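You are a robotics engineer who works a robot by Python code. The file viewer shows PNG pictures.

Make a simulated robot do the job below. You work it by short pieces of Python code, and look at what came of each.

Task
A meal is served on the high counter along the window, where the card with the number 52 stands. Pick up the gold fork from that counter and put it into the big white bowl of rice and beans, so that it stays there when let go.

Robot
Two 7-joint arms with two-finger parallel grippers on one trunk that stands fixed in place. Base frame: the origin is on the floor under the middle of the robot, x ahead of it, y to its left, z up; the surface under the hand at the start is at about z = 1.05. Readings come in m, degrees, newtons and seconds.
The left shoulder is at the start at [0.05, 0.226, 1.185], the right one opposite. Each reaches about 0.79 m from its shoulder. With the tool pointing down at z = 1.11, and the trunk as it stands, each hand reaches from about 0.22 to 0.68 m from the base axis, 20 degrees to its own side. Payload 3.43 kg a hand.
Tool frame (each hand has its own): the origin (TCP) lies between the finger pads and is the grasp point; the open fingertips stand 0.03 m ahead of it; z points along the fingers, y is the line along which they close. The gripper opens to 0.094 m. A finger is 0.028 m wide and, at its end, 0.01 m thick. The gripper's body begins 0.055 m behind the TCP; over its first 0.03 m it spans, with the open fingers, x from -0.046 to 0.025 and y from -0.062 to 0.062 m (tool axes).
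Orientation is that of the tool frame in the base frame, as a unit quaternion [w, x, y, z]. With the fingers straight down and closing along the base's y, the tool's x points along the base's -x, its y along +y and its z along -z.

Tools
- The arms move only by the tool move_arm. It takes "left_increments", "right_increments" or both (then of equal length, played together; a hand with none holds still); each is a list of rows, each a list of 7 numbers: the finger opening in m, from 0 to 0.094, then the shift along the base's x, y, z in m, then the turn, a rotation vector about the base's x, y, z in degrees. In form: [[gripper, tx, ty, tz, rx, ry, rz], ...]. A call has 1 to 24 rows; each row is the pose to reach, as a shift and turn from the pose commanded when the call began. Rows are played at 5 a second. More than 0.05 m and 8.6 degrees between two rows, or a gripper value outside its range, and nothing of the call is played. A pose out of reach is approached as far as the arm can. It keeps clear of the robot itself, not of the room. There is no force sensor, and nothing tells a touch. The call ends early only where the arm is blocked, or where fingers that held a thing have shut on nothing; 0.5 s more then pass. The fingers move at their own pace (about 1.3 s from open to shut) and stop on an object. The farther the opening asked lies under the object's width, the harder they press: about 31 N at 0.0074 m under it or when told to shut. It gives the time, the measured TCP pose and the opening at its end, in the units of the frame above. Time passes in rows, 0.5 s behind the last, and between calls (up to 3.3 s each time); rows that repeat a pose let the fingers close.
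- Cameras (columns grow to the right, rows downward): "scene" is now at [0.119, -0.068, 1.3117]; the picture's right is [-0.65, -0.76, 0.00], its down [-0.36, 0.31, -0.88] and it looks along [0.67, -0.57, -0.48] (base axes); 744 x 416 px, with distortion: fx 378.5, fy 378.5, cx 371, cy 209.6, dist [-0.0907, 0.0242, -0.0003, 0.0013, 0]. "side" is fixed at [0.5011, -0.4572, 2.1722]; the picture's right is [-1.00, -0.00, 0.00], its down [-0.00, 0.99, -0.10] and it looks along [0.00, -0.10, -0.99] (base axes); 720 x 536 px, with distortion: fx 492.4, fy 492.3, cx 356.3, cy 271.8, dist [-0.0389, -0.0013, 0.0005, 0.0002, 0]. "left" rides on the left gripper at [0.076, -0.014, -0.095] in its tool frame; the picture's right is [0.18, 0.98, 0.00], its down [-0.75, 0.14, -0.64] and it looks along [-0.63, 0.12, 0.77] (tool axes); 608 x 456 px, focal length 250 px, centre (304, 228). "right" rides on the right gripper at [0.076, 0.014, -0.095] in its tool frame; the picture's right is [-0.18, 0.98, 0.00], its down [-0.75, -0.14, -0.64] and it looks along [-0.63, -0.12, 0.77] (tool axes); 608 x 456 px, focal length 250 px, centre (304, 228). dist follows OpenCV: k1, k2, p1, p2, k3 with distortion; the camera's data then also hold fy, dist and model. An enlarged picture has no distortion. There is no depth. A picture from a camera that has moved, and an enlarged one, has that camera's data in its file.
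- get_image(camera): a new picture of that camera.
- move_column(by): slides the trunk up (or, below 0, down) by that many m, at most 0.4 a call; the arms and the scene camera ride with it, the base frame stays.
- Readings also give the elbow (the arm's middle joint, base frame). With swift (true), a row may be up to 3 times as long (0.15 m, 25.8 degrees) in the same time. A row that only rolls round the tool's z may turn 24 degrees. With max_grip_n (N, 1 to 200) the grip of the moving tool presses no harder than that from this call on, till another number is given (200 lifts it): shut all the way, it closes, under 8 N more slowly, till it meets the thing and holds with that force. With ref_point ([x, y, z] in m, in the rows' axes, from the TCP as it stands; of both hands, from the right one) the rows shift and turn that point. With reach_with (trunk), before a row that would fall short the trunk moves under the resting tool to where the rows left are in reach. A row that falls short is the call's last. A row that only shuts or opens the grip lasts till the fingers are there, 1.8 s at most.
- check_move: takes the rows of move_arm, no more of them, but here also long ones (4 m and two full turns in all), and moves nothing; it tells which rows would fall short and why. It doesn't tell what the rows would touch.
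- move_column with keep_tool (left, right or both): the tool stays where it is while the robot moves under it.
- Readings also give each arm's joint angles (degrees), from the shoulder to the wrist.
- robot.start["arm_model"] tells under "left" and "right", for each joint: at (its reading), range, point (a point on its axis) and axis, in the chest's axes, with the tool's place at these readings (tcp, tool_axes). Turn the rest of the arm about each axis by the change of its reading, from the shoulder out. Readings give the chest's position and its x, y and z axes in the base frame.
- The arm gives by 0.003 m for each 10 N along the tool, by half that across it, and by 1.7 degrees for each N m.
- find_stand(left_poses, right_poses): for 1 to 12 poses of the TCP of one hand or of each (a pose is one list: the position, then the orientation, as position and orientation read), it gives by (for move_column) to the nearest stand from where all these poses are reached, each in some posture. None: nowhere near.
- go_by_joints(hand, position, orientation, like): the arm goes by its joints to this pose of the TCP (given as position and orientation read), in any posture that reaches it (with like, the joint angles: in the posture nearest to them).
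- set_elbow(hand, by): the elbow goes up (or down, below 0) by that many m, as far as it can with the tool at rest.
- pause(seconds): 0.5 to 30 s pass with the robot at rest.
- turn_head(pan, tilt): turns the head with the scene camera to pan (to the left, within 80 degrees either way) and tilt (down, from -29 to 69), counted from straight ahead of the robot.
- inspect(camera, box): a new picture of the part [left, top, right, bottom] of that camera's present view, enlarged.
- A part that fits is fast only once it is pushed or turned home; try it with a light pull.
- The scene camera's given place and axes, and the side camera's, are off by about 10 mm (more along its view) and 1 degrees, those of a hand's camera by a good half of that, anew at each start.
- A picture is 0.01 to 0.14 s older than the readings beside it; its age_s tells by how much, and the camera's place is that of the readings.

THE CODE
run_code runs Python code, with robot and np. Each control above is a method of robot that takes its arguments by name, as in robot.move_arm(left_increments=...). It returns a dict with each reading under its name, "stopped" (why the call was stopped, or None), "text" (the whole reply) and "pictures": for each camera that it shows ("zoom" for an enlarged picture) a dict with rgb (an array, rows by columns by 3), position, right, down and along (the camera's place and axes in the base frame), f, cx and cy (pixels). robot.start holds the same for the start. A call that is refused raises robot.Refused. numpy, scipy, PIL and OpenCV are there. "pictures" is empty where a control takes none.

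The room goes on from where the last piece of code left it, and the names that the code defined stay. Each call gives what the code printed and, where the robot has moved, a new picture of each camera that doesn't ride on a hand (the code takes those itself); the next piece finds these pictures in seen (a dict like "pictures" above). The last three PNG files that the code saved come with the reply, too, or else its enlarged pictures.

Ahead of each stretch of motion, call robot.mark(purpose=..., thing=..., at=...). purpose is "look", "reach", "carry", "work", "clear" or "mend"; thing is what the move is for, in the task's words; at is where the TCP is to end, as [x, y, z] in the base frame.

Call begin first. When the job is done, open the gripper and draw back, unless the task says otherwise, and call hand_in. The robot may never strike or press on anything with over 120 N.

Request:
begin()

```text
The code runs in /workdir/runs/start0.
time: 0.0
left_position: [0.345, -0.031, 1.3213]
left_orientation: [0.001, 0.0, 1.0, -0.001]
left_width: 0.0938
left_joint angles: [129.6, 3.9, -77.6, 71.2, -54.2, 113.7, -100.4]
left_elbow: [0.2803, 0.2274, 1.3809]
right_position: [0.2268, -0.262, 1.3219]
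right_orientation: [0.0, 0.001, 1.0, 0.0]
right_width: 0.0943
right_joint angles: [11.8, 132.6, 37.4, 110.7, -28.2, 109.1, -136.9]
right_elbow: [0.0197, -0.4433, 1.3972]
trunk travel left (down, up): [-0.212, 0.054]
chest position: [-0.0004, -0.0006, 1.1849]
chest axes: [[1.0, -0.0004, 0.0], [0.0004, 1.0, 0.0], [0.0, 0.0, 1.0]]
head pan, tilt: [-40.7, 28.5]
at 0 s; pictures: scene, side
```

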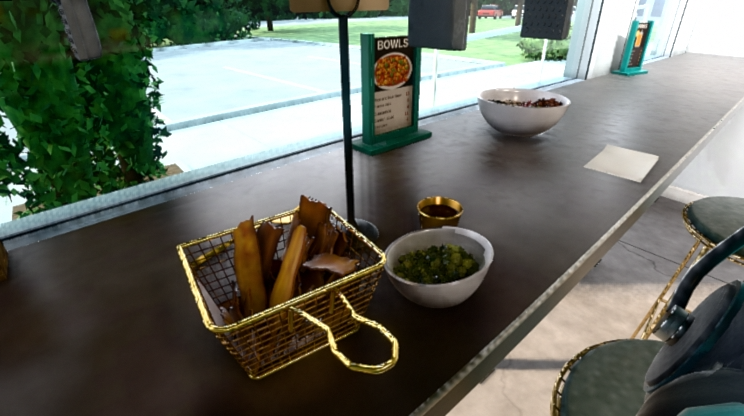

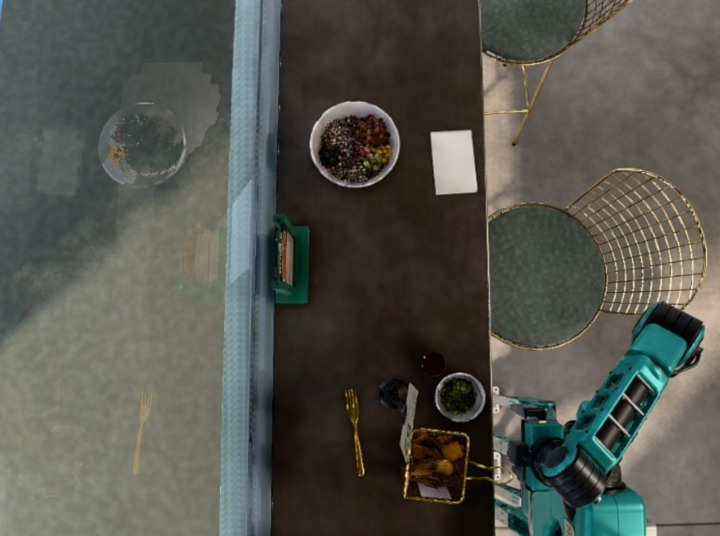

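```python
print(robot.start.keys())
print(robot.start['text'])
print(robot.start['arm_model'])
for k,p in robot.start['pictures'].items():
    print(k,{a:b for a,b in p.items() if a!='rgb'})
r=robot.inspect(camera='side',box=[320,360,500,520])
print(r['text'])
r2=robot.inspect(camera='side',box=[290,80,420,210])
```

```text
dict_keys(['stopped', 'text', 'time', 'left_position', 'left_orientation', 'left_width', 'left_joint angles', 'left_elbow', 'right_position', 'right_orientation', 'right_width', 'right_joint angles', 'right_elbow', 'trunk travel left (down, up)', 'chest position', 'chest axes', 'head pan, tilt', 'pictures', 'arm_model'])
time: 0.0
left_position: [0.345, -0.031, 1.3213]
left_orientation: [0.001, 0.0, 1.0, -0.001]
left_width: 0.0938
left_joint angles: [129.6, 3.9, -77.6, 71.2, -54.2, 113.7, -100.4]
left_elbow: [0.2803, 0.2274, 1.3809]
right_position: [0.2268, -0.262, 1.3219]
right_orientation: [0.0, 0.001, 1.0, 0.0]
right_width: 0.0943
right_joint angles: [11.8, 132.6, 37.4, 110.7, -28.2, 109.1, -136.9]
right_elbow: [0.0197, -0.4433, 1.3972]
trunk travel left (down, up): [-0.212, 0.054]
chest position: [-0.0004, -0.0006, 1.1849]
chest axes: [[1.0, -0.0004, 0.0], [0.0004, 1.0, 0.0], [0.0, 0.0, 1.0]]
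head pan, tilt: [-40.7, 28.5]
{'left': {'at': [129.65, 3.92, -77.55, 71.2, -54.21, 113.66, -100.39], 'range': [[-66.0, 170.0], [-23.0, 147.0], [-147.0, 147.0], [2.0, 144.0], [-164.0, 164.0], [-115.0, 115.0], [-172.0, 172.0]], 'point': [[0.05, 0.1612, 0.0], [0.05, 0.2256, 0.0], [0.12, 0.2319, 0.058], [0.2817, 0.2269, 0.1976], [0.3124, 0.1498, 0.2461], [0.3456, -0.0302, 0.3266], [0.3456, -0.0302, 0.2716]], 'axis': [[0.0, -1.0, 0.0], [-0.6381, 0.0, 0.77], [-0.7682, -0.0684, -0.6366], [0.6344, -0.2151, -0.7425], [-0.1661, 0.9002, -0.4026], [0.9834, 0.1815, 0.0001], [-0.0004, 0.0014, 1.0]], 'slides': [False, False, False, False, False, False, False], 'tcp': [0.3457, -0.0304, 0.1366], 'tool_axes': [[-1.0, -0.0011, -0.0004], [-0.0011, 1.0, -0.0014], [0.0004, -0.0014, -1.0]]}, 'right': {'at': [11.84, 132.62, 37.41, 110.68, -28.25, 109.12, -136.92], 'range': [[-66.0, 170.0], [-23.0, 147.0], [-147.0, 147.0], [2.0, 144.0], [-164.0, 164.0], [-115.0, 115.0], [-172.0, 172.0]], 'point': [[0.05, -0.1612, 0.0], [0.05, -0.2256, 0.0], [0.0373, -0.2927, 0.0604], [0.0215, -0.441, 0.2133], [0.0887, -0.3912, 0.2608], [0.2267, -0.2623, 0.3264], [0.2267, -0.2622, 0.2714]], 'axis': [[0.0, -1.0, 0.0], [-0.9787, 0.0, -0.2053], [-0.139, -0.7359, 0.6627], [-0.7146, 0.5378, 0.4474], [0.6905, 0.6448, 0.3279], [-0.6825, 0.7308, 0.0003], [0.0001, 0.0005, -1.0]], 'slides': [False, False, False, False, False, False, False], 'tcp': [0.2268, -0.2622, 0.1364], 'tool_axes': [[-1.0, 0.0007, -0.0001], [0.0007, 1.0, 0.0005], [0.0001, 0.0005, -1.0]]}}
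scene {'position': array([ 0.119 , -0.068 ,  1.3117]), 'right': array([-0.6526, -0.7577,  0.    ]), 'down': array([-0.3621,  0.3119, -0.8784]), 'along': array([ 0.6655, -0.5733, -0.4779]), 'f': 378.5, 'cx': 371.0, 'cy': 209.6, 'fy': 378.5, 'dist': array([-0.0907,  0.0242, -0.0003,  0.0013,  0.    ]), 'model': 'radial', 'age_s': 0.069}
right {'position': array([ 0.1511, -0.2479,  1.4176]), 'right': array([1.859e-01, 9.826e-01, 7.000e-04]), 'down': array([ 0.753 , -0.1429,  0.6424]), 'along': array([ 0.6313, -0.1189, -0.7664]), 'f': 250.4, 'cx': 304.0, 'cy': 228.0, 'age_s': 0.064}
left {'position': array([ 0.2701, -0.0433,  1.4166]), 'right': array([-1.84e-01,  9.83e-01, -6.00e-04]), 'down': array([0.754 , 0.1415, 0.6415]), 'along': array([ 0.6306,  0.1176, -0.7671]), 'f': 250.4, 'cx': 304.0, 'cy': 228.0, 'age_s': 0.079}
side {'position': array([ 0.5011, -0.4572,  2.1722]), 'right': array([-1.    , -0.0035,  0.    ]), 'down': array([-0.0035,  0.9949, -0.1003]), 'along': array([ 4.000e-04, -1.003e-01, -9.950e-01]), 'f': 492.4, 'cx': 356.3, 'cy': 271.8, 'fy': 492.3, 'dist': array([-0.0389, -0.0013,  0.0005,  0.0002,  0.    ]), 'model': 'radial', 'age_s': 0.091}
3.31 times; it has an f, cx and cy of its own
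at 0 s; pictures: 002_zoom.png, 003_zoom.png
```

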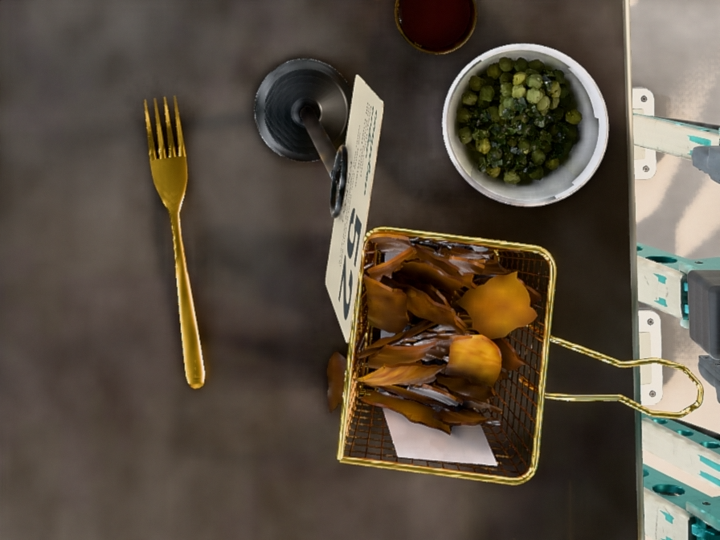

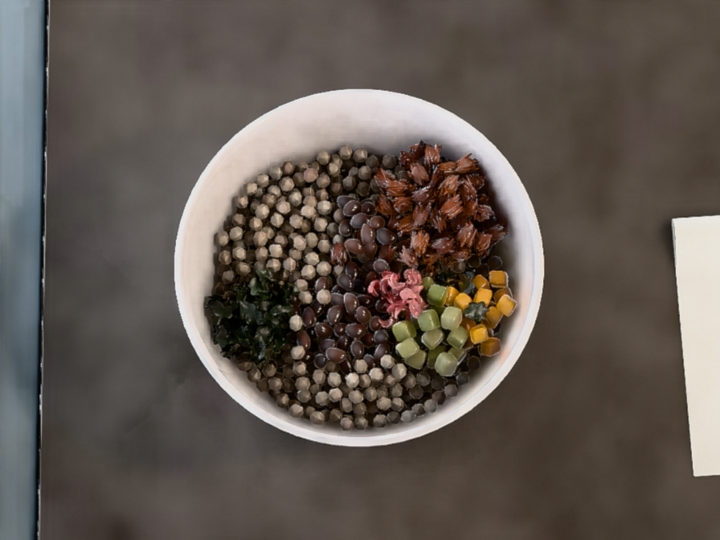

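```python
import cv2
from PIL import Image
from scipy.spatial.transform import Rotation as R
def ray(p,u,v):
    f=p['f'];fy=p.get('fy',f)
    if 'dist' in p and p['dist'] is not None:
        K=np.array([[f,0,p['cx']],[0,fy,p['cy']],[0,0,1.]])
        x,y=cv2.undistortPoints(np.array([[[u,v]]],float),K,np.array(p['dist'],float))[0,0]
    else:
        x=(u-p['cx'])/f;y=(v-p['cy'])/fy
    d=x*np.array(p['right'])+y*np.array(p['down'])+np.array(p['along'])
    return np.array(p['position'],float),d/np.linalg.norm(d)
def onz(p,u,v,z):
    o,d=ray(p,u,v);return o+d*(z-o[2])/d[2]
def proj(p,X):
    d=np.array(X,float)-p['position'];c=np.array([d@p['right'],d@p['down'],d@p['along']])
    f=p['f'];fy=p.get('fy',f)
    K=np.array([[f,0,p['cx']],[0,fy,p['cy']],[0,0,1.]])
    dist=np.array(p['dist'],float) if p.get('dist') is not None else np.zeros(5)
    return cv2.projectPoints(c[None],np.zeros(3),np.zeros(3),K,dist)[0][0,0]
def tri(*rs):
    A=np.zeros((3,3));b=np.zeros(3)
    for o,d in rs:
        M=np.eye(3)-np.outer(d,d);A+=M;b+=M@o
    X=np.linalg.solve(A,b)
    return X,[float(np.linalg.norm(np.cross(X-o,d))) for o,d in rs]
def save(p,name,s=1):
    im=Image.fromarray(np.asarray(p['rgb']).astype(np.uint8))
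    if s!=1: im=im.resize((int(im.width*s),int(im.height*s)),Image.LANCZOS)
    im.save(name)
np.set_printoptions(precision=4,suppress=True)
P0=robot.start['pictures']
Zf=r['pictures']['zoom'];Zb=r2['pictures']['zoom']
for n,(u,v) in dict(tine=(160,99),head=(168,170),neck=(174,215),mid=(183,285),end=(196,387),standbase=(303,108)).items():
    print(n,onz(Zf,u,v,1.055))
for n,(u,v) in dict(l=(175,268),r=(544,268),t=(360,89),b=(360,446)).items():
    print(n,onz(Zb,u,v,1.12))
print('bowl',tri(ray(Zb,360,268),ray(P0['scene'],524,98)))
print('standbase',tri(ray(Zf,303,108),ray(P0['scene'],353,228)))
print('ring',tri(ray(Zf,339,180),ray(P0['scene'],342,0)))
save(P0['left'],'l.png',1.5);save(P0['right'],'r.png',1.5);save(P0['scene'],'s.png',2)
```

```text
tine [ 0.5139 -0.3051  1.055 ]
head [ 0.5083 -0.2585  1.055 ]
neck [ 0.5042 -0.2291  1.055 ]
mid [ 0.498  -0.1838  1.055 ]
end [ 0.4892 -0.1184  1.055 ]
standbase [ 0.4177 -0.2995  1.055 ]
l [ 0.6047 -0.8466  1.12  ]
r [ 0.4066 -0.8473  1.12  ]
t [ 0.5058 -0.9471  1.12  ]
b [ 0.5051 -0.7493  1.12  ]
bowl (array([ 0.5093, -0.8348,  1.1459]), [0.004691166980344345, 0.0046911669803440656])
standbase (array([ 0.4205, -0.3018,  1.0796]), [0.0015583604140554594, 0.0015583604140553212])
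ring (array([ 0.421 , -0.298 ,  1.3187]), [0.0032641044096385972, 0.0032641044096386423])
at 0 s; pictures: l.png, r.png, s.png
```

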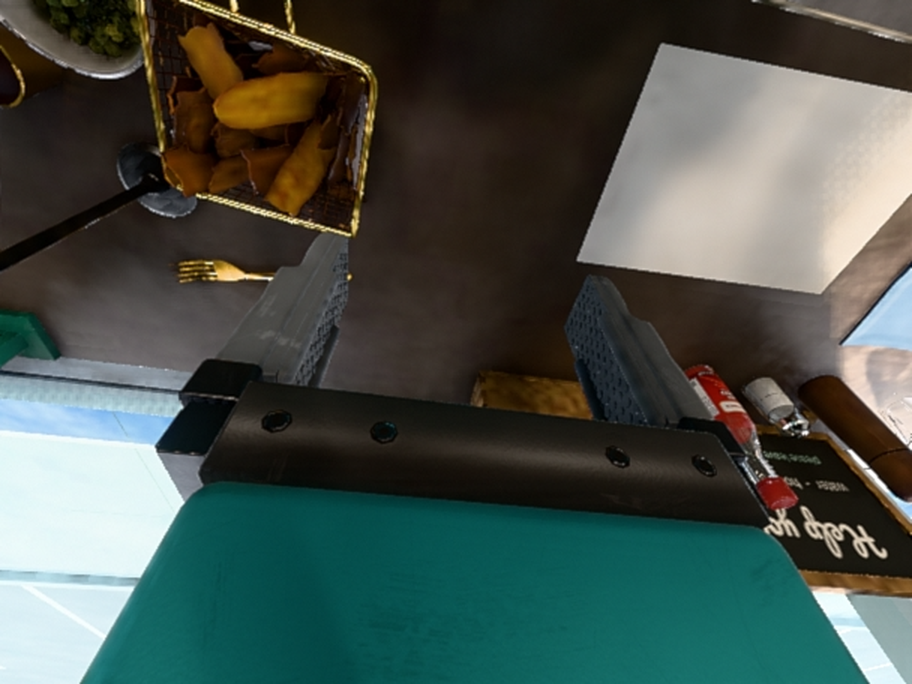

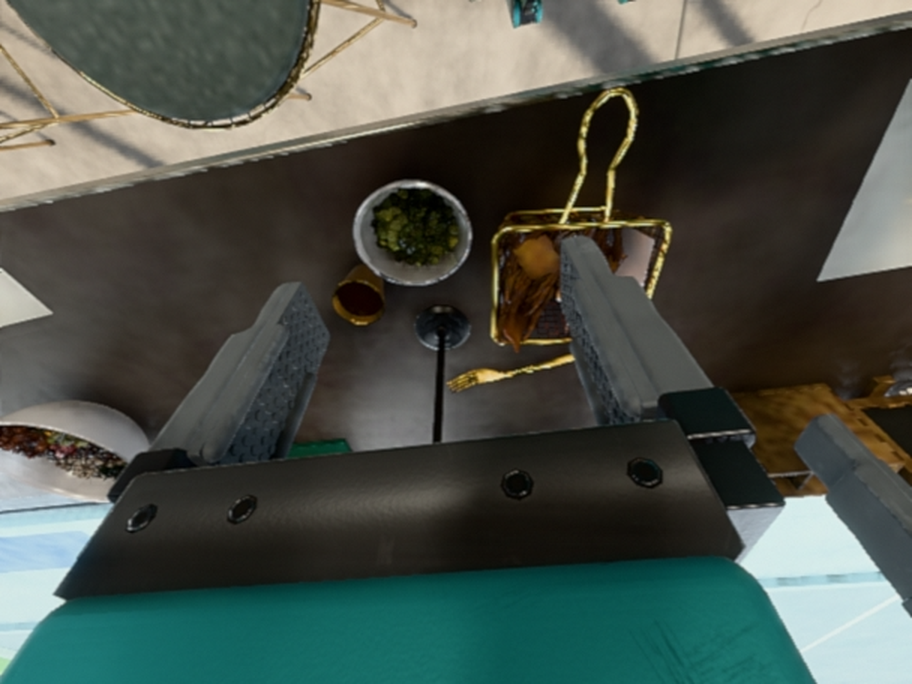

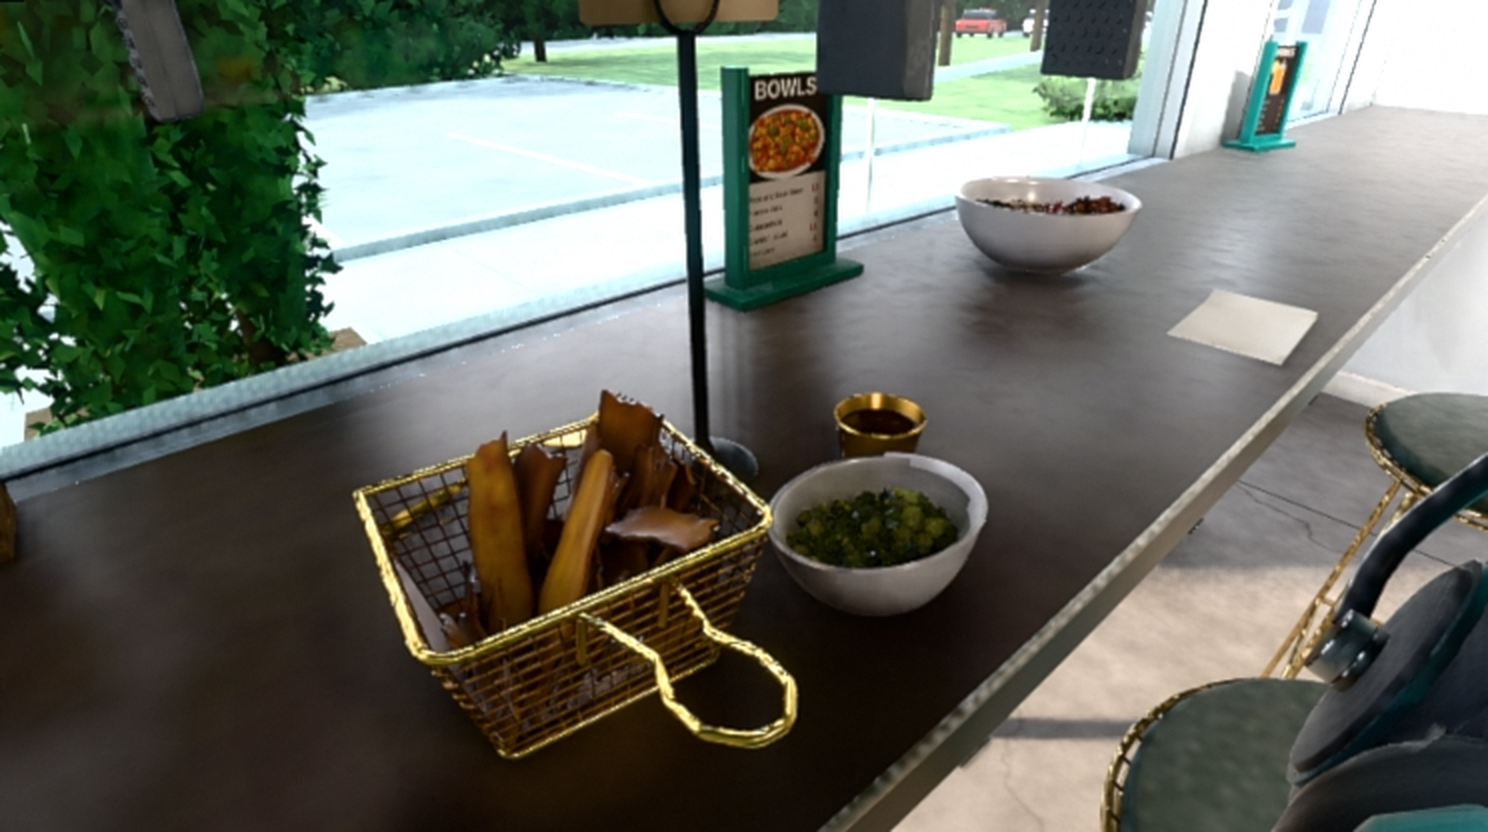

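```python
Zl=robot.inspect(camera='left',box=[105,135,245,225])['pictures']['zoom']
Zr=robot.inspect(camera='right',box=[285,205,395,285])['pictures']['zoom']
Zs=robot.inspect(camera='scene',box=[170,185,330,295])['pictures']['zoom']
for n,(u,v),z in [('cardBL',(357,75),1.305),('cardBR',(325,283),1.305)]:
    print(n,onz(Zf,u,v,z))
print(tri(ray(Zf,357,75),ray(P0['scene'],389,10)),tri(ray(Zf,325,283),ray(P0['scene'],290,12)))
for z in (1.38,1.40,1.42,1.44):
    print(z,onz(Zf,384,102,z),onz(Zf,347,342,z))
# napkin corners
for a,b in [((431,131.5),(607,145)),((471.5,130),(659,156.5)),((477.5,192.5),(641,182)),((436,194.5),(584,166.5))]:
    print('napkin',tri(ray(P0['side'],*a),ray(P0['scene'],*b)))
for a,b in [((340,460),(178,246)),((528,482),(213,330)),((552,252),(385,258))]:
    print('basket',tri(ray(Zf,*a),ray(P0['scene'],*b)))
print('menu',tri(ray(P0['side'],308,304),ray(P0['scene'],371,152)),tri(ray(P0['side'],309,226),ray(P0['scene'],431,132)))
```

```text
cardBL [ 0.4081 -0.3518  1.305 ]
cardBR [ 0.4254 -0.2462  1.305 ]
(array([ 0.4118, -0.3491,  1.3105]), [0.004642827159703988, 0.004642827159704057]) (array([ 0.4266, -0.2457,  1.3095]), [0.001760959383613921, 0.0017609593836139241])
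1.38 [ 0.4033 -0.3484  1.38  ] [ 0.4217 -0.2376  1.38  ]
1.4 [ 0.4058 -0.3511  1.4   ] [ 0.4237 -0.2431  1.4   ]
1.42 [ 0.4083 -0.3538  1.42  ] [ 0.4257 -0.2487  1.42  ]
1.44 [ 0.4107 -0.3566  1.44  ] [ 0.4277 -0.2542  1.44  ]
napkin (array([ 0.338 , -0.8906,  1.077 ]), [0.008385115571555548, 0.008385115571555588])
napkin (array([ 0.2449, -0.8947,  1.0793]), [0.008425449959922887, 0.00842544995992292])
napkin (array([ 0.2331, -0.7484,  1.0738]), [0.008181926654274344, 0.00818192665427432])
napkin (array([ 0.3259, -0.7437,  1.0721]), [0.006315791331208877, 0.006315791331208892])
basket (array([ 0.4023, -0.1076,  1.1484]), [0.003069084259347878, 0.0030690842593478155])
basket (array([ 0.2905, -0.0964,  1.1544]), [0.0021044995178968844, 0.0021044995178970387])
basket (array([ 0.277 , -0.224 ,  1.1514]), [0.005017714792920048, 0.005017714792920081])
menu (array([ 0.61  , -0.4938,  1.0766]), [0.0021029011980591037, 0.0021029011980588973]) (array([ 0.6132, -0.6666,  1.0793]), [0.006198817196094853, 0.0061988171960948215])
at 0 s; pictures: 004_zoom.png, 005_zoom.png, 006_zoom.png
```

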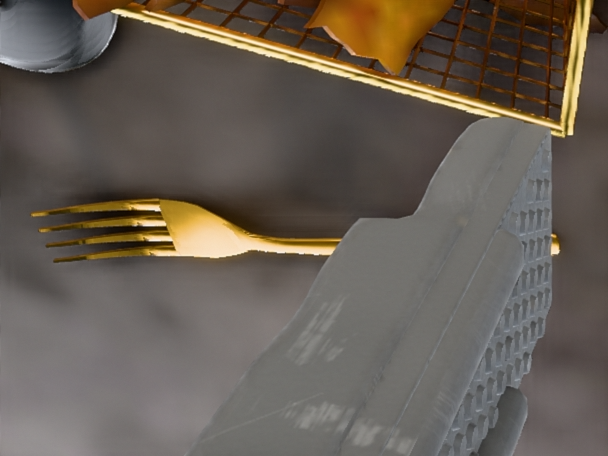

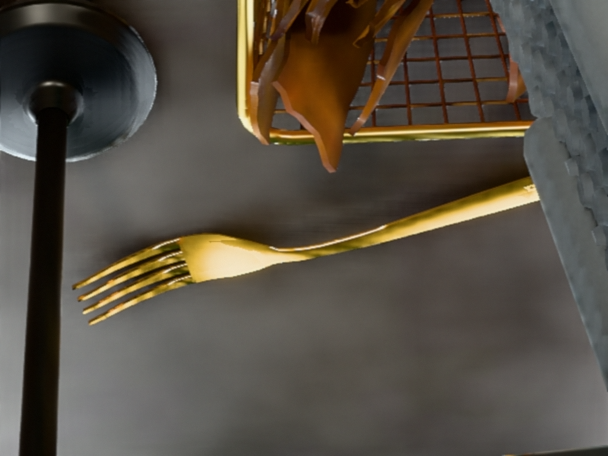

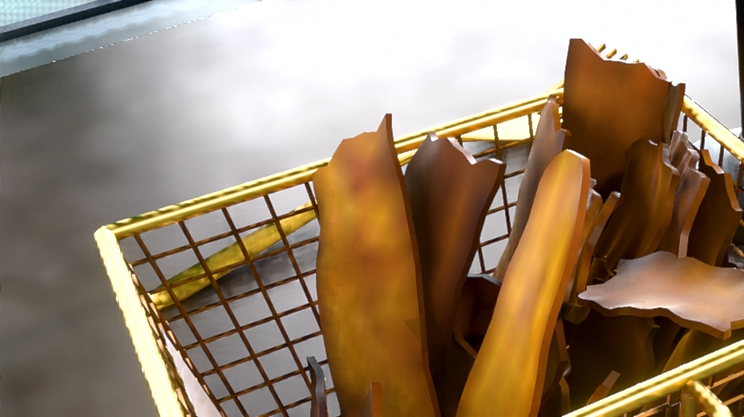

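```python
for n,a,b,c in [('t0',(175,96),(31,214),(73,287)),('t3',(145,99),(53,262),(89,323)),('r0',(186,155),(158,199),(178,238)),('r3',(149,158),(175,254),(193,282))]:
    print(n,tri(ray(Zl,*b),ray(Zr,*c)),tri(ray(Zf,*a),ray(Zl,*b),ray(Zr,*c)))
print('end',tri(ray(Zf,197,388),ray(Zl,559,244)),tri(ray(Zf,197,388),ray(Zs,150,303)))
print('bk',tri(ray(Zf,340,460),ray(Zs,103,234),ray(Zl,568,133)))
Zsb=robot.inspect(camera='scene',box=[462,70,586,150])['pictures']['zoom']
Zsn=robot.inspect(camera='scene',box=[560,125,700,205])['pictures']['zoom']
Zsm=robot.inspect(camera='scene',box=[280,0,480,170])['pictures']['zoom']
```

```text
t0 (array([ 0.5402, -0.333 ,  1.0308]), [0.00452914586176541, 0.00452914586176525]) (array([ 0.5081, -0.3135,  1.0663]), [0.006428088308379431, 0.010419895231011422, 0.013618839899928306])
t3 (array([ 0.5623, -0.3309,  1.0306]), [0.00455824377712721, 0.004558243777127225]) (array([ 0.528 , -0.3114,  1.0664]), [0.006323569654395592, 0.010468200200616435, 0.013708239788053725])
r0 (array([ 0.5314, -0.2886,  1.0199]), [0.004870805865589686, 0.0048708058655895356]) (array([ 0.5008, -0.2734,  1.0555]), [0.006633031015274493, 0.010046009754391972, 0.013678029522158549])
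r3 (array([ 0.5559, -0.2864,  1.0213]), [0.004744456517442611, 0.0047444565174424545]) (array([ 0.5248, -0.2716,  1.0554]), [0.00641951079478718, 0.00923474822605922, 0.013423074175227551])
end (array([ 0.4897, -0.1184,  1.0621]), [0.0017938145575082996, 0.0017938145575081598]) (array([ 0.4875, -0.1264,  1.0714]), [0.0037793847527821064, 0.0037793847527820912])
bk (array([ 0.4036, -0.1041,  1.1454]), [0.0008705025864137432, 0.0068477407343426775, 0.006498462315126197])
at 0 s; pictures: 007_zoom.png, 008_zoom.png, 009_zoom.png
```

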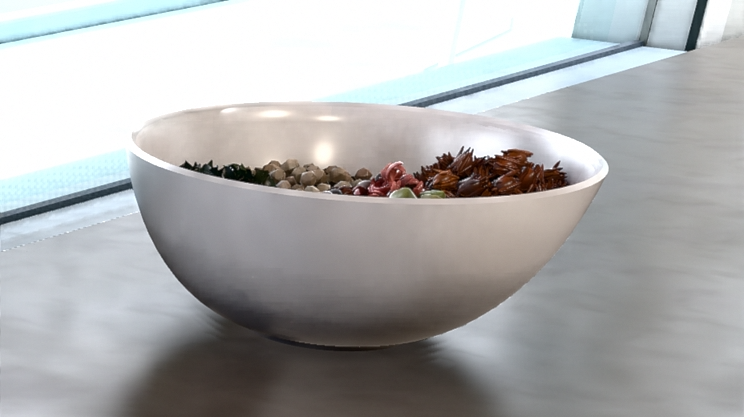

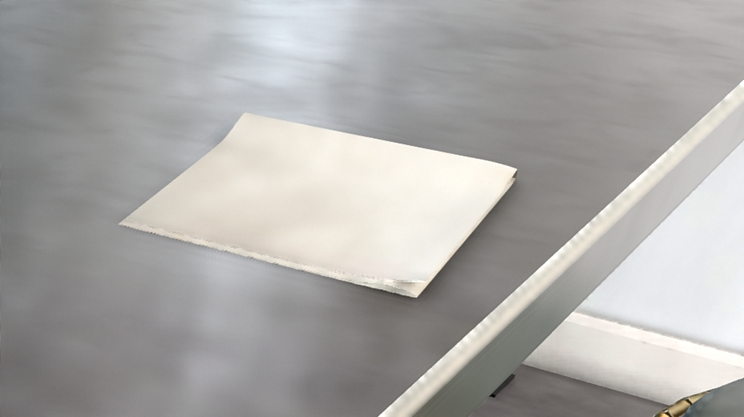

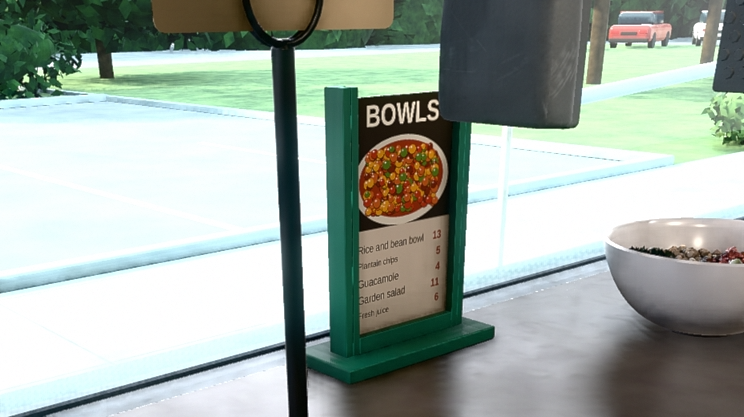

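```python
Zn=robot.inspect(camera='side',box=[260,110,500,320])['pictures']['zoom']
Zr2=robot.inspect(camera='right',box=[210,45,470,245])['pictures']['zoom']
Zl2=robot.inspect(camera='left',box=[0,0,300,260])['pictures']['zoom']
```

```text
at 0 s; pictures: 010_zoom.png, 011_zoom.png, 012_zoom.png
```

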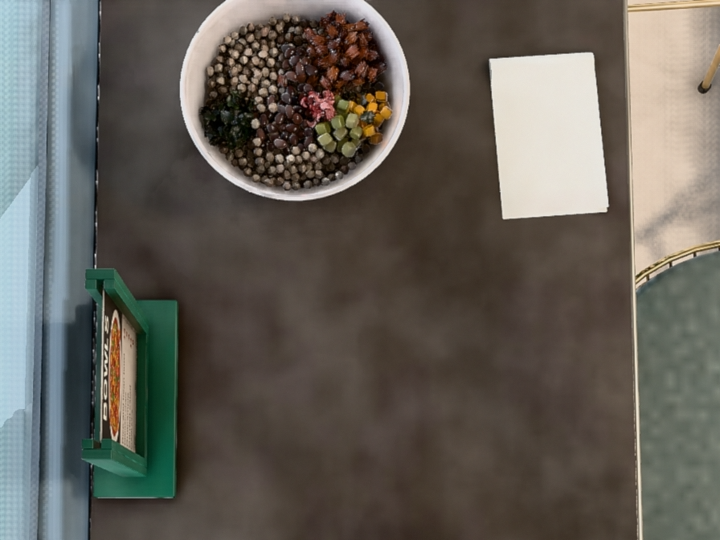

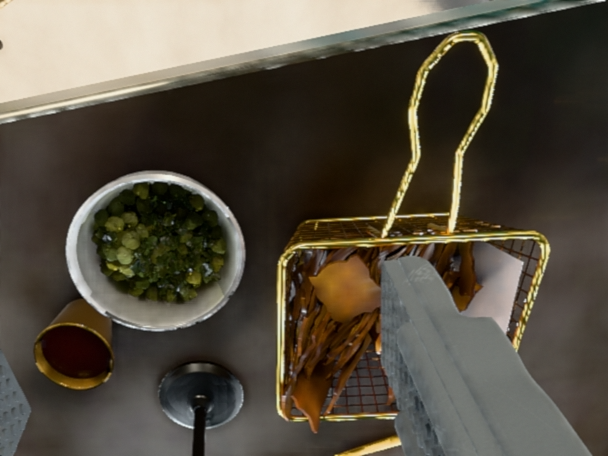

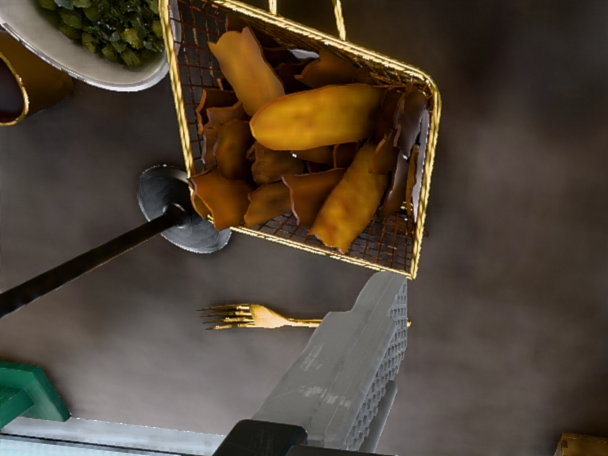

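```python
from scipy.optimize import least_squares
def corr(p,c):
    q=dict(p);M=np.stack([p['right'],p['down'],p['along']],1)
    q['position']=np.array(p['position'])+M@c[:3]
    M2=M@R.from_rotvec(c[3:]).as_matrix()
    q['right'],q['down'],q['along']=M2.T
    return q
S='side';C='scene';L='left';Rr='right'
obs={
't0':[(S,Zf,175,96),(L,Zl,31,214),(Rr,Zr,73,287)],
't3':[(S,Zf,145,99),(L,Zl,53,262),(Rr,Zr,89,323)],
'r0':[(S,Zf,186,155),(L,Zl,158,199),(Rr,Zr,178,238)],
'r3':[(S,Zf,149,158),(L,Zl,175,254),(Rr,Zr,193,282)],
'end':[(S,Zf,197,388),(L,Zl,559,244)],
'bk':[(S,Zf,340,460),(C,Zs,103,234),(L,Zl,568,133)],
'bk2':[(S,Zf,528,479),(C,P0[C],214,329),(L,Zl2,431,83),(Rr,Zr2,543,238)],
'bk3':[(S,Zf,549,254),(C,P0[C],384,258),(Rr,Zr2,288,251)],
'hdl':[(S,Zf,701,394),(Rr,Zr2,466,36),(C,P0[C],384,368)],
'stand':[(S,Zf,307,113),(L,Zl2,176,215),(Rr,Zr,54,105),(C,P0[C],351.5,219)],
'cup':[(S,Zf,435,12),(Rr,Zr2,74,356),(C,P0[C],440.5,207.5)],
'n1':[(S,Zn,489,59),(C,Zsn,244,113)],
'n2':[(S,Zn,593,53),(C,Zsn,517,168)],
'n3':[(S,Zn,607,211),(C,Zsn,416,297)],
'n4':[(S,Zn,502,219),(C,Zsn,119,224)],
'm1':[(S,Zn,175,496),(C,Zsm,349,373),(L,Zl2,37,367)],
'm2':[(S,Zn,177,301),(C,Zsm,494,326)],
'mtop':[(S,Zn,100,459),(C,Zsm,343,88)],
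'cardL':[(S,Zf,325,283),(C,Zsm,153,33)],
'cardR':[(S,Zf,357,75),(C,Zsm,394,28)],
'chip':[(S,Zf,333,410),(Rr,Zr,332,172)],
}
del obs['chip']
known=[(C,Zsm,440,120,(0.2408,-0.205,1.2919)),(C,Zsm,580,128,(0.2128,-0.215,1.2919)),(C,P0[C],521,37,(0.2408,-0.309,1.2919)),(C,P0[C],568.5,39.5,(0.2128,-0.319,1.2919))]
for k in known: print(proj(k[1],k[4]),k[2:4])
cams=[S,C,L,Rr]
def pproj(p,X):
    if p.get('dist') is not None: return proj(p,X)
    d=np.array(X)-p['position'];z=d@p['along']
    return np.array([p['cx']+p['f']*(d@p['right'])/z,p['cy']+p.get('fy',p['f'])*(d@p['down'])/z])
def BA(obs,known,verbose=True):
    names=list(obs)
    X0=np.array([tri(*[ray(p,u,v) for c,p,u,v in obs[n]])[0] for n in names])
    def res(x):
        cc={c:x[6*i:6*i+6] for i,c in enumerate(cams)};X=x[24:].reshape(-1,3);o=[]
        for c in cams:
            s=1 if c in (S,C) else .55
            o+=list(cc[c]/(s*np.array([.007,.007,.012,.012,.012,.012])))
        for n,Xi in zip(names,X):
            for c,p,u,v in obs[n]:
                o+=list((pproj(corr(p,cc[c]),Xi)-(u,v))/p['f']/(0.001 if c==S else .0025))
        for c,p,u,v,Xk in known:
            o+=list((pproj(corr(p,cc[c]),Xk)-(u,v))/p['f']/.01)
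        return np.array(o)
    s=least_squares(res,np.r_[np.zeros(24),X0.ravel()],loss='soft_l1',f_scale=2)
    sd=np.sqrt(np.diag(np.linalg.inv(s.jac.T@s.jac)))
    cc={c:s.x[6*i:6*i+6] for i,c in enumerate(cams)};X=dict(zip(names,s.x[24:].reshape(-1,3)))
    if verbose:
        print('cost',s.cost,np.abs(s.fun).max())
        for c in cams: print(c,cc[c][:3],np.degrees(cc[c][3:]))
        for n,e in zip(names,sd[24:].reshape(-1,3)): print(n,X[n],e)
    return cc,X
cc,X=BA(obs,known)
```

```text
[478.7636 143.8375] (440, 120)
[636.9653 153.6633] (580, 128)
[536.5637  46.1763] (521, 37)
[588.2659  49.9326] (568.5, 39.5)
cost 21.308157722397297 3.6919767113314745
side [-0.0035 -0.0011  0.0047] [ 0.4526 -0.3027  0.3752]
scene [ 0.0068  0.0055 -0.0099] [-0.871  -0.069   0.3391]
left [-0.0022  0.0019 -0.0057] [ 0.0371 -0.7758  0.0146]
right [ 0.0031 -0.0005  0.0003] [-0.0683  0.6109 -0.239 ]
t0 [ 0.5148 -0.3193  1.0636] [0.0042 0.0038 0.0041]
t3 [ 0.5349 -0.3172  1.0638] [0.0044 0.0038 0.0041]
r0 [ 0.5077 -0.2789  1.0518] [0.0041 0.0036 0.0042]
r3 [ 0.5318 -0.2773  1.0521] [0.0043 0.0037 0.0042]
end [ 0.5005 -0.1291  1.0508] [0.0041 0.0034 0.0044]
bk [ 0.4142 -0.1097  1.1278] [0.0033 0.003  0.003 ]
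bk2 [ 0.2992 -0.0993  1.1301] [0.0026 0.0028 0.0029]
bk3 [ 0.2831 -0.2313  1.1303] [0.0024 0.0029 0.0026]
hdl [ 0.1982 -0.1531  1.1465] [0.0022 0.0027 0.0026]
stand [ 0.4271 -0.3084  1.0668] [0.0034 0.0035 0.0039]
cup [ 0.3455 -0.3776  1.0973] [0.0028 0.0037 0.0032]
n1 [ 0.3357 -0.9095  1.0542] [0.0042 0.0093 0.0057]
n2 [ 0.2404 -0.9142  1.0558] [0.004  0.0091 0.0054]
n3 [ 0.2302 -0.7674  1.05  ] [0.0035 0.0074 0.0047]
n4 [ 0.3251 -0.7609  1.0486] [0.0037 0.0075 0.005 ]
m1 [ 0.6206 -0.5092  1.0565] [0.0054 0.0053 0.005 ]
m2 [ 0.6204 -0.684   1.0567] [0.0058 0.0071 0.0061]
mtop [ 0.6533 -0.5274  1.2605] [0.0054 0.0049 0.0041]
cardL [ 0.4359 -0.255   1.3037] [0.0031 0.0028 0.0019]
cardR [ 0.4179 -0.3601  1.3038] [0.003  0.0031 0.002 ]
at 0 s; pictures: none, as the robot has not moved
```

```python
Zbc=corr(Zb,cc[S]);Zsbc=corr(Zsb,cc[C])
rim_side=[(175,268),(544,268),(360,89),(360,446),(232,139),(488,139),(228,393),(491,394)]
rim_sc=[(131,135),(608,167),(300,101),(450,112),(200,108),(550,131),(400,198),(250,184),(520,194),(170,163)]
def rr(x):
    o=[]
    for u,v in rim_side: o.append(np.linalg.norm(onz(Zbc,u,v,x[2])[:2]-x[:2])-x[3])
    t=np.linspace(0,2*np.pi,2000);pts=np.c_[x[0]+x[3]*np.cos(t),x[1]+x[3]*np.sin(t),0*t+x[2]]
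    for u,v in rim_sc:
        o0,d=ray(Zsbc,u,v);o.append(np.linalg.norm(np.cross(pts-o0,d),axis=1).min())
    return o
s=least_squares(rr,[.51,-.85,1.125,.1]);print('bowl',s.x,s.fun)
print('pink',tri(ray(Zbc,398,293),ray(Zsbc,393,168)),'green',tri(ray(Zbc,446,364),ray(Zsbc,435,192)))
am=robot.start['arm_model']
def fk(h,q,chest=np.array([-0.0004,-0.0006,1.1849])):
    m=am[h];Rm=np.eye(3);t=np.zeros(3);pts=[]
    for i in range(7):
        p=np.array(m['point'][i]);a=np.array(m['axis'][i]);a=a/np.linalg.norm(a)
        pts.append(Rm@p+t+chest)
        Ri=cv2.Rodrigues(a*np.radians(q[i]-m['at'][i]))[0]
        t=Rm@(p-Ri@p)+t;Rm=Rm@Ri
    return Rm@np.array(m['tcp'])+t+chest,Rm@np.array(m['tool_axes']).T,np.array(pts)
def ori(head,tilt,roll=0):
    h=np.radians(head);t=np.radians(tilt);d=np.array([np.cos(h),np.sin(h),0]);up=np.array([0,0,1.])
    z=d*np.sin(t)-up*np.cos(t);x=d*np.cos(t)+up*np.sin(t)
    return R.from_rotvec(d*np.radians(roll)).as_matrix()@np.stack([x,np.cross(z,x),z],1)
def quat(M):
    q=R.from_matrix(M).as_quat();return [float(q[3]),float(q[0]),float(q[1]),float(q[2])]
def mat(q): return R.from_quat([q[1],q[2],q[3],q[0]]).as_matrix()
def ik(h,p,M,q0,w=1e-4,chest=np.array([-0.0004,-0.0006,1.1849])):
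    lo,hi=np.array(am[h]['range']).T
    def f(q):
        a,b,_=fk(h,q,chest);return np.r_[(a-p)*10,R.from_matrix(b@M.T).as_rotvec()*2,(q-q0)*w]
    s=least_squares(f,np.clip(q0,lo+2.1,hi-2.1),bounds=(lo+2,hi-2));return s.x,np.abs(s.fun[:6]).max()
rng=np.random.default_rng(0)
np.set_printoptions(precision=3,suppress=True,linewidth=200)
for nm,p,M in [('pick',np.array([.505,-.165,1.08]),ori(-82.6,40)),('place',np.array([.475,-.805,1.15]),ori(-54,45))]:
    print(nm)
    for i in range(14):
        q0=np.array([rng.uniform(a,b) for a,b in am['right']['range']])
        q,e=ik('right',p,M,q0)
        if e<.3: print(q.round(0),round(e,3),fk('right',q)[2][3],fk('right',q)[2][5])
    print(robot.find_stand(right_poses=[list(map(float,p))+quat(M)])['text'])
```

```text
bowl [ 0.5132 -0.8546  1.1274  0.0979] [0.0002 0.0005 0.0006 0.0003 0.0004 0.0007 0.0002 0.001  0.0004 0.0015
 0.0008 0.001  0.0015 0.0005 0.0011 0.0003 0.0019 0.0004]
pink (array([ 0.4918, -0.8416,  1.1232]), [0.0007796232567624906, 0.0007796232567625359]) green (array([ 0.4612, -0.8053,  1.1241]), [0.006848596246879227, 0.0068485962468792854])
pick
[ 130.   -1. -145.   82.  -63.   84.  136.] 0.0 [ 0.292 -0.21   1.368] [ 0.489 -0.044  1.226]
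[ 107.   16. -107.   82.  -96.  113.  141.] 0.0 [ 0.335 -0.292  1.267] [ 0.489 -0.044  1.226]
[ 107.   16. -107.   82.  -96.  113.  141.] 0.0 [ 0.335 -0.292  1.267] [ 0.489 -0.044  1.226]
[ 107.   16. -107.   82.   84. -113.  -39.] 0.0 [ 0.335 -0.292  1.267] [ 0.489 -0.044  1.226]
by: 0.0
place
[ 92.  45.  45.  25. 138.  64. -10.] 0.0 [ 0.255 -0.45   1.206] [ 0.396 -0.696  1.284]
[107.  51. 105.   4.  62.  55.  -2.] 0.032 [ 0.221 -0.473  1.232] [ 0.4   -0.701  1.287]
[ -61.  118.   49.   25.   98.  -52. -164.] 0.0 [ 0.19  -0.489  1.249] [ 0.396 -0.696  1.284]
[ 123.   61. -145.   25.  -71.   50.   15.] 0.0 [ 0.192 -0.486  1.256] [ 0.396 -0.696  1.284]
[ 95.  43.  57.  25. 125.  61. -12.] 0.0 [ 0.26  -0.445  1.215] [ 0.396 -0.696  1.284]
[ 108.   49.  141.    4. -162.  -53. -170.] 0.226 [ 0.234 -0.465  1.227] [ 0.417 -0.688  1.285]
[100.  41.  73.  25. -73. -57. 166.] 0.0 [ 0.262 -0.44   1.229] [ 0.396 -0.696  1.284]
[ 92.  45.  45.  25. -43. -64. 170.] 0.0 [ 0.255 -0.45   1.206] [ 0.396 -0.696  1.284]
[104.  40.  85.  25. -88. -54. 165.] 0.0 [ 0.261 -0.438  1.241] [ 0.396 -0.696  1.284]
[ 92.  45.  46.  25. -43. -64. 170.] 0.0 [ 0.255 -0.45   1.206] [ 0.396 -0.696  1.284]
[111.  41. 105.  25.  67.  49. -14.] 0.0 [ 0.254 -0.439  1.259] [ 0.396 -0.696  1.284]
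[-58. 119.  37.  25. -73.  50.  15.] 0.0 [ 0.191 -0.486  1.255] [ 0.396 -0.696  1.284]
[  87.   58.  -18.   25. -162.   67.    5.] 0.0 [ 0.217 -0.48   1.194] [ 0.396 -0.696  1.284]
by: None
at 0 s; pictures: scene, side
```

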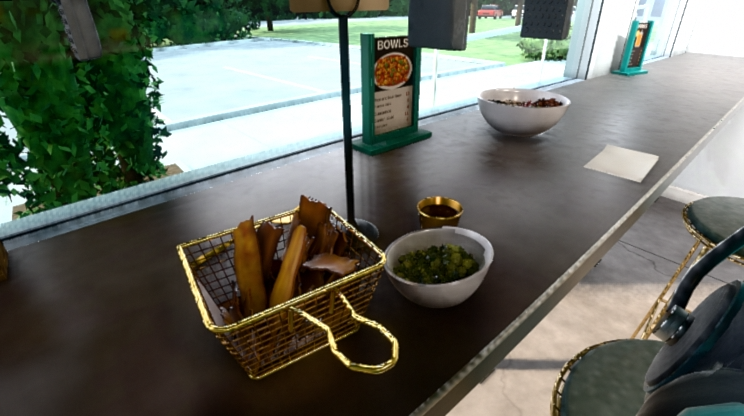

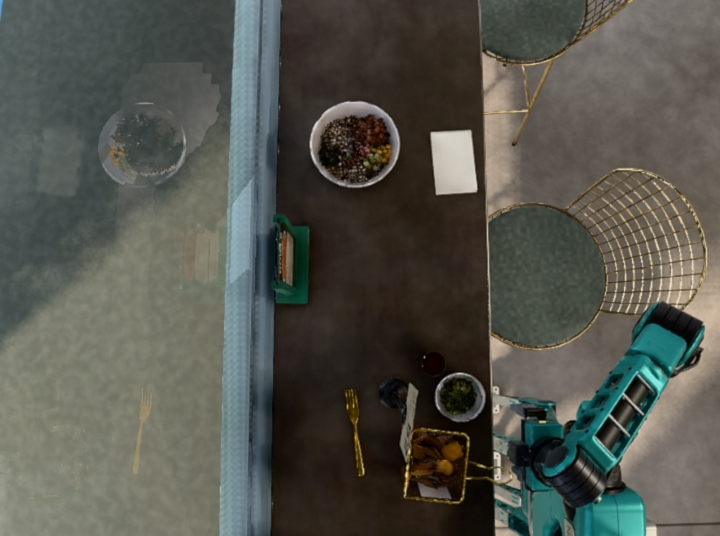

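```python
B=np.array([.513,-.855]);d=B-np.array([.05,-.226]);D=np.linalg.norm(d);d/=D;hb=np.degrees(np.arctan2(d[1],d[0]));print(D,hb)
for tilt in (35,40,45,50,55,60,70):
    o=[]
    for back in (.03,.05,.06,.07,.08,.09,.11):
        p=np.r_[B-back*d,1.16]
        o.append((back,robot.find_stand(right_poses=[list(map(float,p))+quat(ori(hb,tilt))])['text'][4:]))
    print(tilt,o)
```

```text
0.7810313694084252 -53.64362311904401
35 [(0.03, 'None'), (0.05, 'None'), (0.06, 'None'), (0.07, 'None'), (0.08, 'None'), (0.09, 'None'), (0.11, 'None')]
40 [(0.03, 'None'), (0.05, 'None'), (0.06, 'None'), (0.07, 'None'), (0.08, 'None'), (0.09, 'None'), (0.11, '0.0')]
45 [(0.03, 'None'), (0.05, 'None'), (0.06, 'None'), (0.07, 'None'), (0.08, 'None'), (0.09, '0.0'), (0.11, '0.0')]
50 [(0.03, 'None'), (0.05, 'None'), (0.06, 'None'), (0.07, 'None'), (0.08, '0.0'), (0.09, '0.0'), (0.11, '0.0')]
55 [(0.03, 'None'), (0.05, 'None'), (0.06, 'None'), (0.07, '0.0'), (0.08, '0.0'), (0.09, '0.0'), (0.11, '0.0')]
60 [(0.03, 'None'), (0.05, 'None'), (0.06, '0.0'), (0.07, '0.0'), (0.08, '0.0'), (0.09, '0.0'), (0.11, '0.0')]
70 [(0.03, 'None'), (0.05, '0.0'), (0.06, '0.0'), (0.07, '0.0'), (0.08, '0.0'), (0.09, '0.0'), (0.11, '0.0')]
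at 0 s; pictures: scene, side
```

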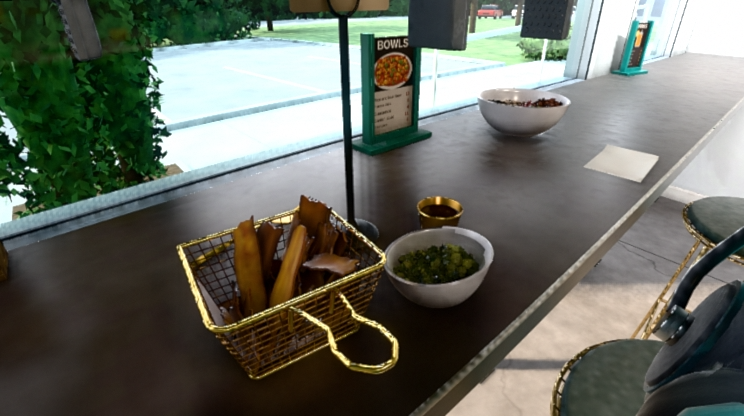

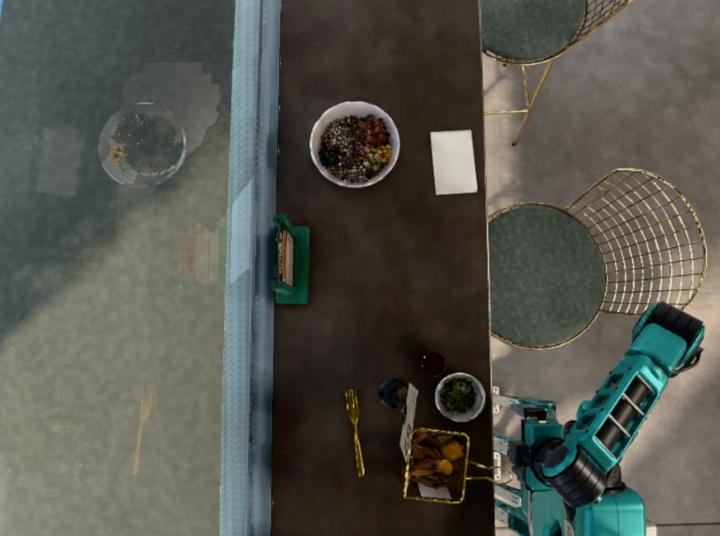

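```python
E=X['end'].copy();T=(X['t0']+X['t3'])/2;fd=(T-E);fd[2]=0;FL=np.linalg.norm(fd);fd/=FL;hf=np.degrees(np.arctan2(fd[1],fd[0]));print(FL,hf)
# fork profile from the right camera on the fork's vertical plane
Zrc=corr(Zr,cc[Rr]);nrm=np.array([-fd[1],fd[0],0])
for u,v in [(81,305),(130,280),(186,259),(220,256),(250,257),(275,256),(300,254),(340,246),(385,234),(430,220),(480,205),(530,190)]:
    o,dd=ray(Zrc,u,v);P=o+dd*((E-o)@nrm)/(dd@nrm);print(round((P-E)@fd,4),round(P[2],4))
for tilt in (15,20,25,30,35):
    o=[]
    for s_ in (.06,.07,.08,.09,.10):
        M=ori(hf,tilt);tip=E+fd*s_;tip[2]=1.051+.014*np.sin(np.radians(tilt));p=tip-.03*M[:,2]
        o.append((s_,robot.find_stand(left_poses=[list(map(float,p))+quat(M)])['text'][4:]))
    print(tilt,o)
```

```text
0.19077579829474614 -82.66428297551776
0.191 1.0633
0.1717 1.0561
0.1498 1.0518
0.1369 1.0541
0.1258 1.058
0.1167 1.0603
0.1076 1.0621
0.093 1.0625
0.0765 1.0615
0.06 1.0595
0.0418 1.0577
0.0238 1.0558
15 [(0.06, 'None'), (0.07, 'None'), (0.08, 'None'), (0.09, 'None'), (0.1, 'None')]
20 [(0.06, '0.0'), (0.07, 'None'), (0.08, 'None'), (0.09, 'None'), (0.1, 'None')]
25 [(0.06, '0.0'), (0.07, '0.0'), (0.08, '0.0'), (0.09, 'None'), (0.1, 'None')]
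30 [(0.06, '0.0'), (0.07, '0.0'), (0.08, '0.0'), (0.09, '0.0'), (0.1, 'None')]
35 [(0.06, '0.0'), (0.07, '0.0'), (0.08, '0.0'), (0.09, '0.0'), (0.1, '0.0')]
at 0 s; pictures: scene, side
```

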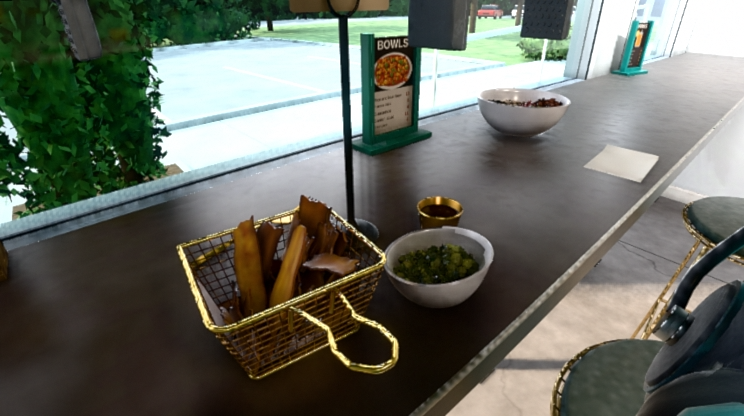

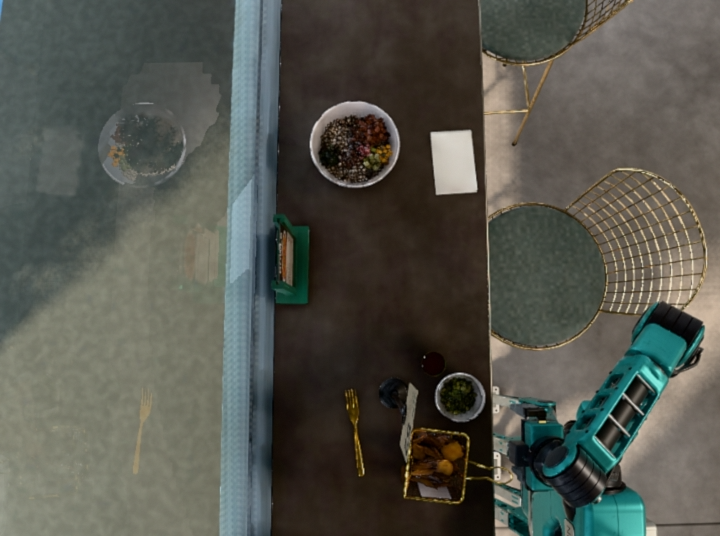

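```python
from scipy.interpolate import PchipInterpolator
st=dict(robot.start)
def pose(h): return np.array(st[h+'_position']),mat(st[h+'_orientation'])
cmd={'left':(np.array(st['left_position']),ori(180,0)),'right':(np.array(st['right_position']),ori(180,0))}
def rows(h,lst):
    p0,M0=cmd[h]
    return [[float(g)]+[float(a) for a in (np.array(p)-p0)]+[float(a) for a in np.degrees(R.from_matrix(M@M0.T).as_rotvec())] for g,p,M in lst]
TL=30
ML=ori(hf,TL);tip=E+fd*.085;tip[2]=1.0515+.014*np.sin(np.radians(TL));pL=tip-.03*ML[:,2];print(pL)
def fax(head,pitch):
    M=ori(head,pitch);return M[:,0],-M[:,2]   # along the fork, fork's up
sL=(pL-E)@fd;hL=pL[2]-E[2]
def plan(H,head,pitch,TR=85):
    a,u=fax(head,pitch);H=np.array(H)
    pLh=H+a*sL+u*hL;MLh=ori(head,TL+pitch)
    pRh=H+a*.005+u*.008;MRh=ori(head,TR+pitch)
    pre=pRh-.08*MRh[:,2]
    r0=(.094,)+cmd['right']
    Lr=[(.06,[.45,-.07,1.28],ori(240,18)),(.04,pL-.07*ML[:,2],ML),(.04,pL,ML),(.01,pL,ML),(.01,[.50,-.14,1.2],ori(-70,28)),(.01,(np.array([.5,-.1,1.27])+pLh)/2,ori(-10,22)),(.01,pLh,MLh),(.01,pLh,MLh),(.05,pLh-.04*MLh[:,2],MLh),(.05,[.38,.15,1.33],ori(head-30,10))]
    Rw=[r0]*4+[(.07,[.24,-.25,1.32],ori(140,20)),(.05,[.27,-.21,1.32],ori(95,45)),(.04,pre,MRh),(.04,pRh,MRh),(.01,pRh,MRh),(.01,pRh,MRh)]
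    Rw+=[(.01,[.37,-.12,1.48],ori(45,80)),(.01,[.38,-.33,1.53],ori(0,82)),(.01,[.38,-.6,1.45],ori(-40,80)),(.01,np.r_[B-.15*d,1.24],ori(hb,75)),(.01,np.r_[B-.11*d,1.15],ori(hb,72))]
    Lr+=[Lr[-1]]*(len(Rw)-len(Lr))
    return Lr,Rw
for H,head,pitch in [([.35,-.09,1.29],55,-15),([.33,-.08,1.30],65,-20),([.36,-.10,1.29],45,-15)]:
    Lr,Rw=plan(H,head,pitch)
    try:
        c=robot.check_move(left_increments=rows('left',Lr),right_increments=rows('right',Rw));print(c)
    except robot.Refused as e: print('ref',e)
```

```text
[ 0.509 -0.198  1.084]
{'stopped': None, 'text': 'left hand would fall short: row 7, 8, 9, 10, 11, 12, 13, 14, 15 (row 7: joint 6, 7 at its end (1 is at the shoulder); short by 0.015 m and 72.0 degrees; another posture of the arm reaches the last pose; with reach_with the robot looks for a place from which the rows are in reach)\nright hand would fall short: row 13 (row 13: joint 6 at its end (1 is at the shoulder); short by 0.204 m and 237.0 degrees; another posture of the arm reaches the last pose; with reach_with the robot looks for a place from which the rows are in reach)', 'left hand would fall short': 'row 7, 8, 9, 10, 11, 12, 13, 14, 15 (row 7: joint 6, 7 at its end (1 is at the shoulder); short by 0.015 m and 72.0 degrees; another posture of the arm reaches the last pose; with reach_with the robot looks for a place from which the rows are in reach)', 'right hand would fall short': 'row 13 (row 13: joint 6 at its end (1 is at the shoulder); short by 0.204 m and 237.0 degrees; another posture of the arm reaches the last pose; with reach_with the robot looks for a place from which the rows are in reach)', 'pictures': {}}
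{'stopped': None, 'text': 'left hand would fall short: row 7, 8, 9, 10, 11, 12, 13, 14, 15 (row 7: joint 6, 7 at its end (1 is at the shoulder); short by 0.014 m and 51.0 degrees; another posture of the arm reaches the last pose; with reach_with the robot looks for a place from which the rows are in reach)\nright hand would fall short: row 11, 13 (row 11: the arm would meet the other arm; short by 0.031 m and 4.0 degrees; another posture of the arm reaches the last pose; with reach_with the robot looks for a place from which the rows are in reach)', 'left hand would fall short': 'row 7, 8, 9, 10, 11, 12, 13, 14, 15 (row 7: joint 6, 7 at its end (1 is at the shoulder); short by 0.014 m and 51.0 degrees; another posture of the arm reaches the last pose; with reach_with the robot looks for a place from which the rows are in reach)', 'right hand would fall short': 'row 11, 13 (row 11: the arm would meet the other arm; short by 0.031 m and 4.0 degrees; another posture of the arm reaches the last pose; with reach_with the robot looks for a place from which the rows are in reach)', 'pictures': {}}
{'stopped': None, 'text': 'left hand would fall short: row 7, 8, 9, 10, 11, 12, 13, 14, 15 (row 7: joint 6, 7 at its end (1 is at the shoulder); short by 0.014 m and 88.0 degrees; another posture of the arm reaches the last pose; with reach_with the robot looks for a place from which the rows are in reach)\nright hand would fall short: row 13 (row 13: joint 6 at its end (1 is at the shoulder); short by 0.204 m and 237.0 degrees; another posture of the arm reaches the last pose; with reach_with the robot looks for a place from which the rows are in reach)', 'left hand would fall short': 'row 7, 8, 9, 10, 11, 12, 13, 14, 15 (row 7: joint 6, 7 at its end (1 is at the shoulder); short by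 0.014 m and 88.0 degrees; another posture of the arm reaches the last pose; with reach_with the robot looks for a place from which the rows are in reach)', 'right hand would fall short': 'row 13 (row 13: joint 6 at its end (1 is at the shoulder); short by 0.204 m and 237.0 degrees; another posture of the arm reaches the last pose; with reach_with the robot looks for a place from which the rows are in reach)', 'pictures': {}}
at 0 s; pictures: scene, side
```

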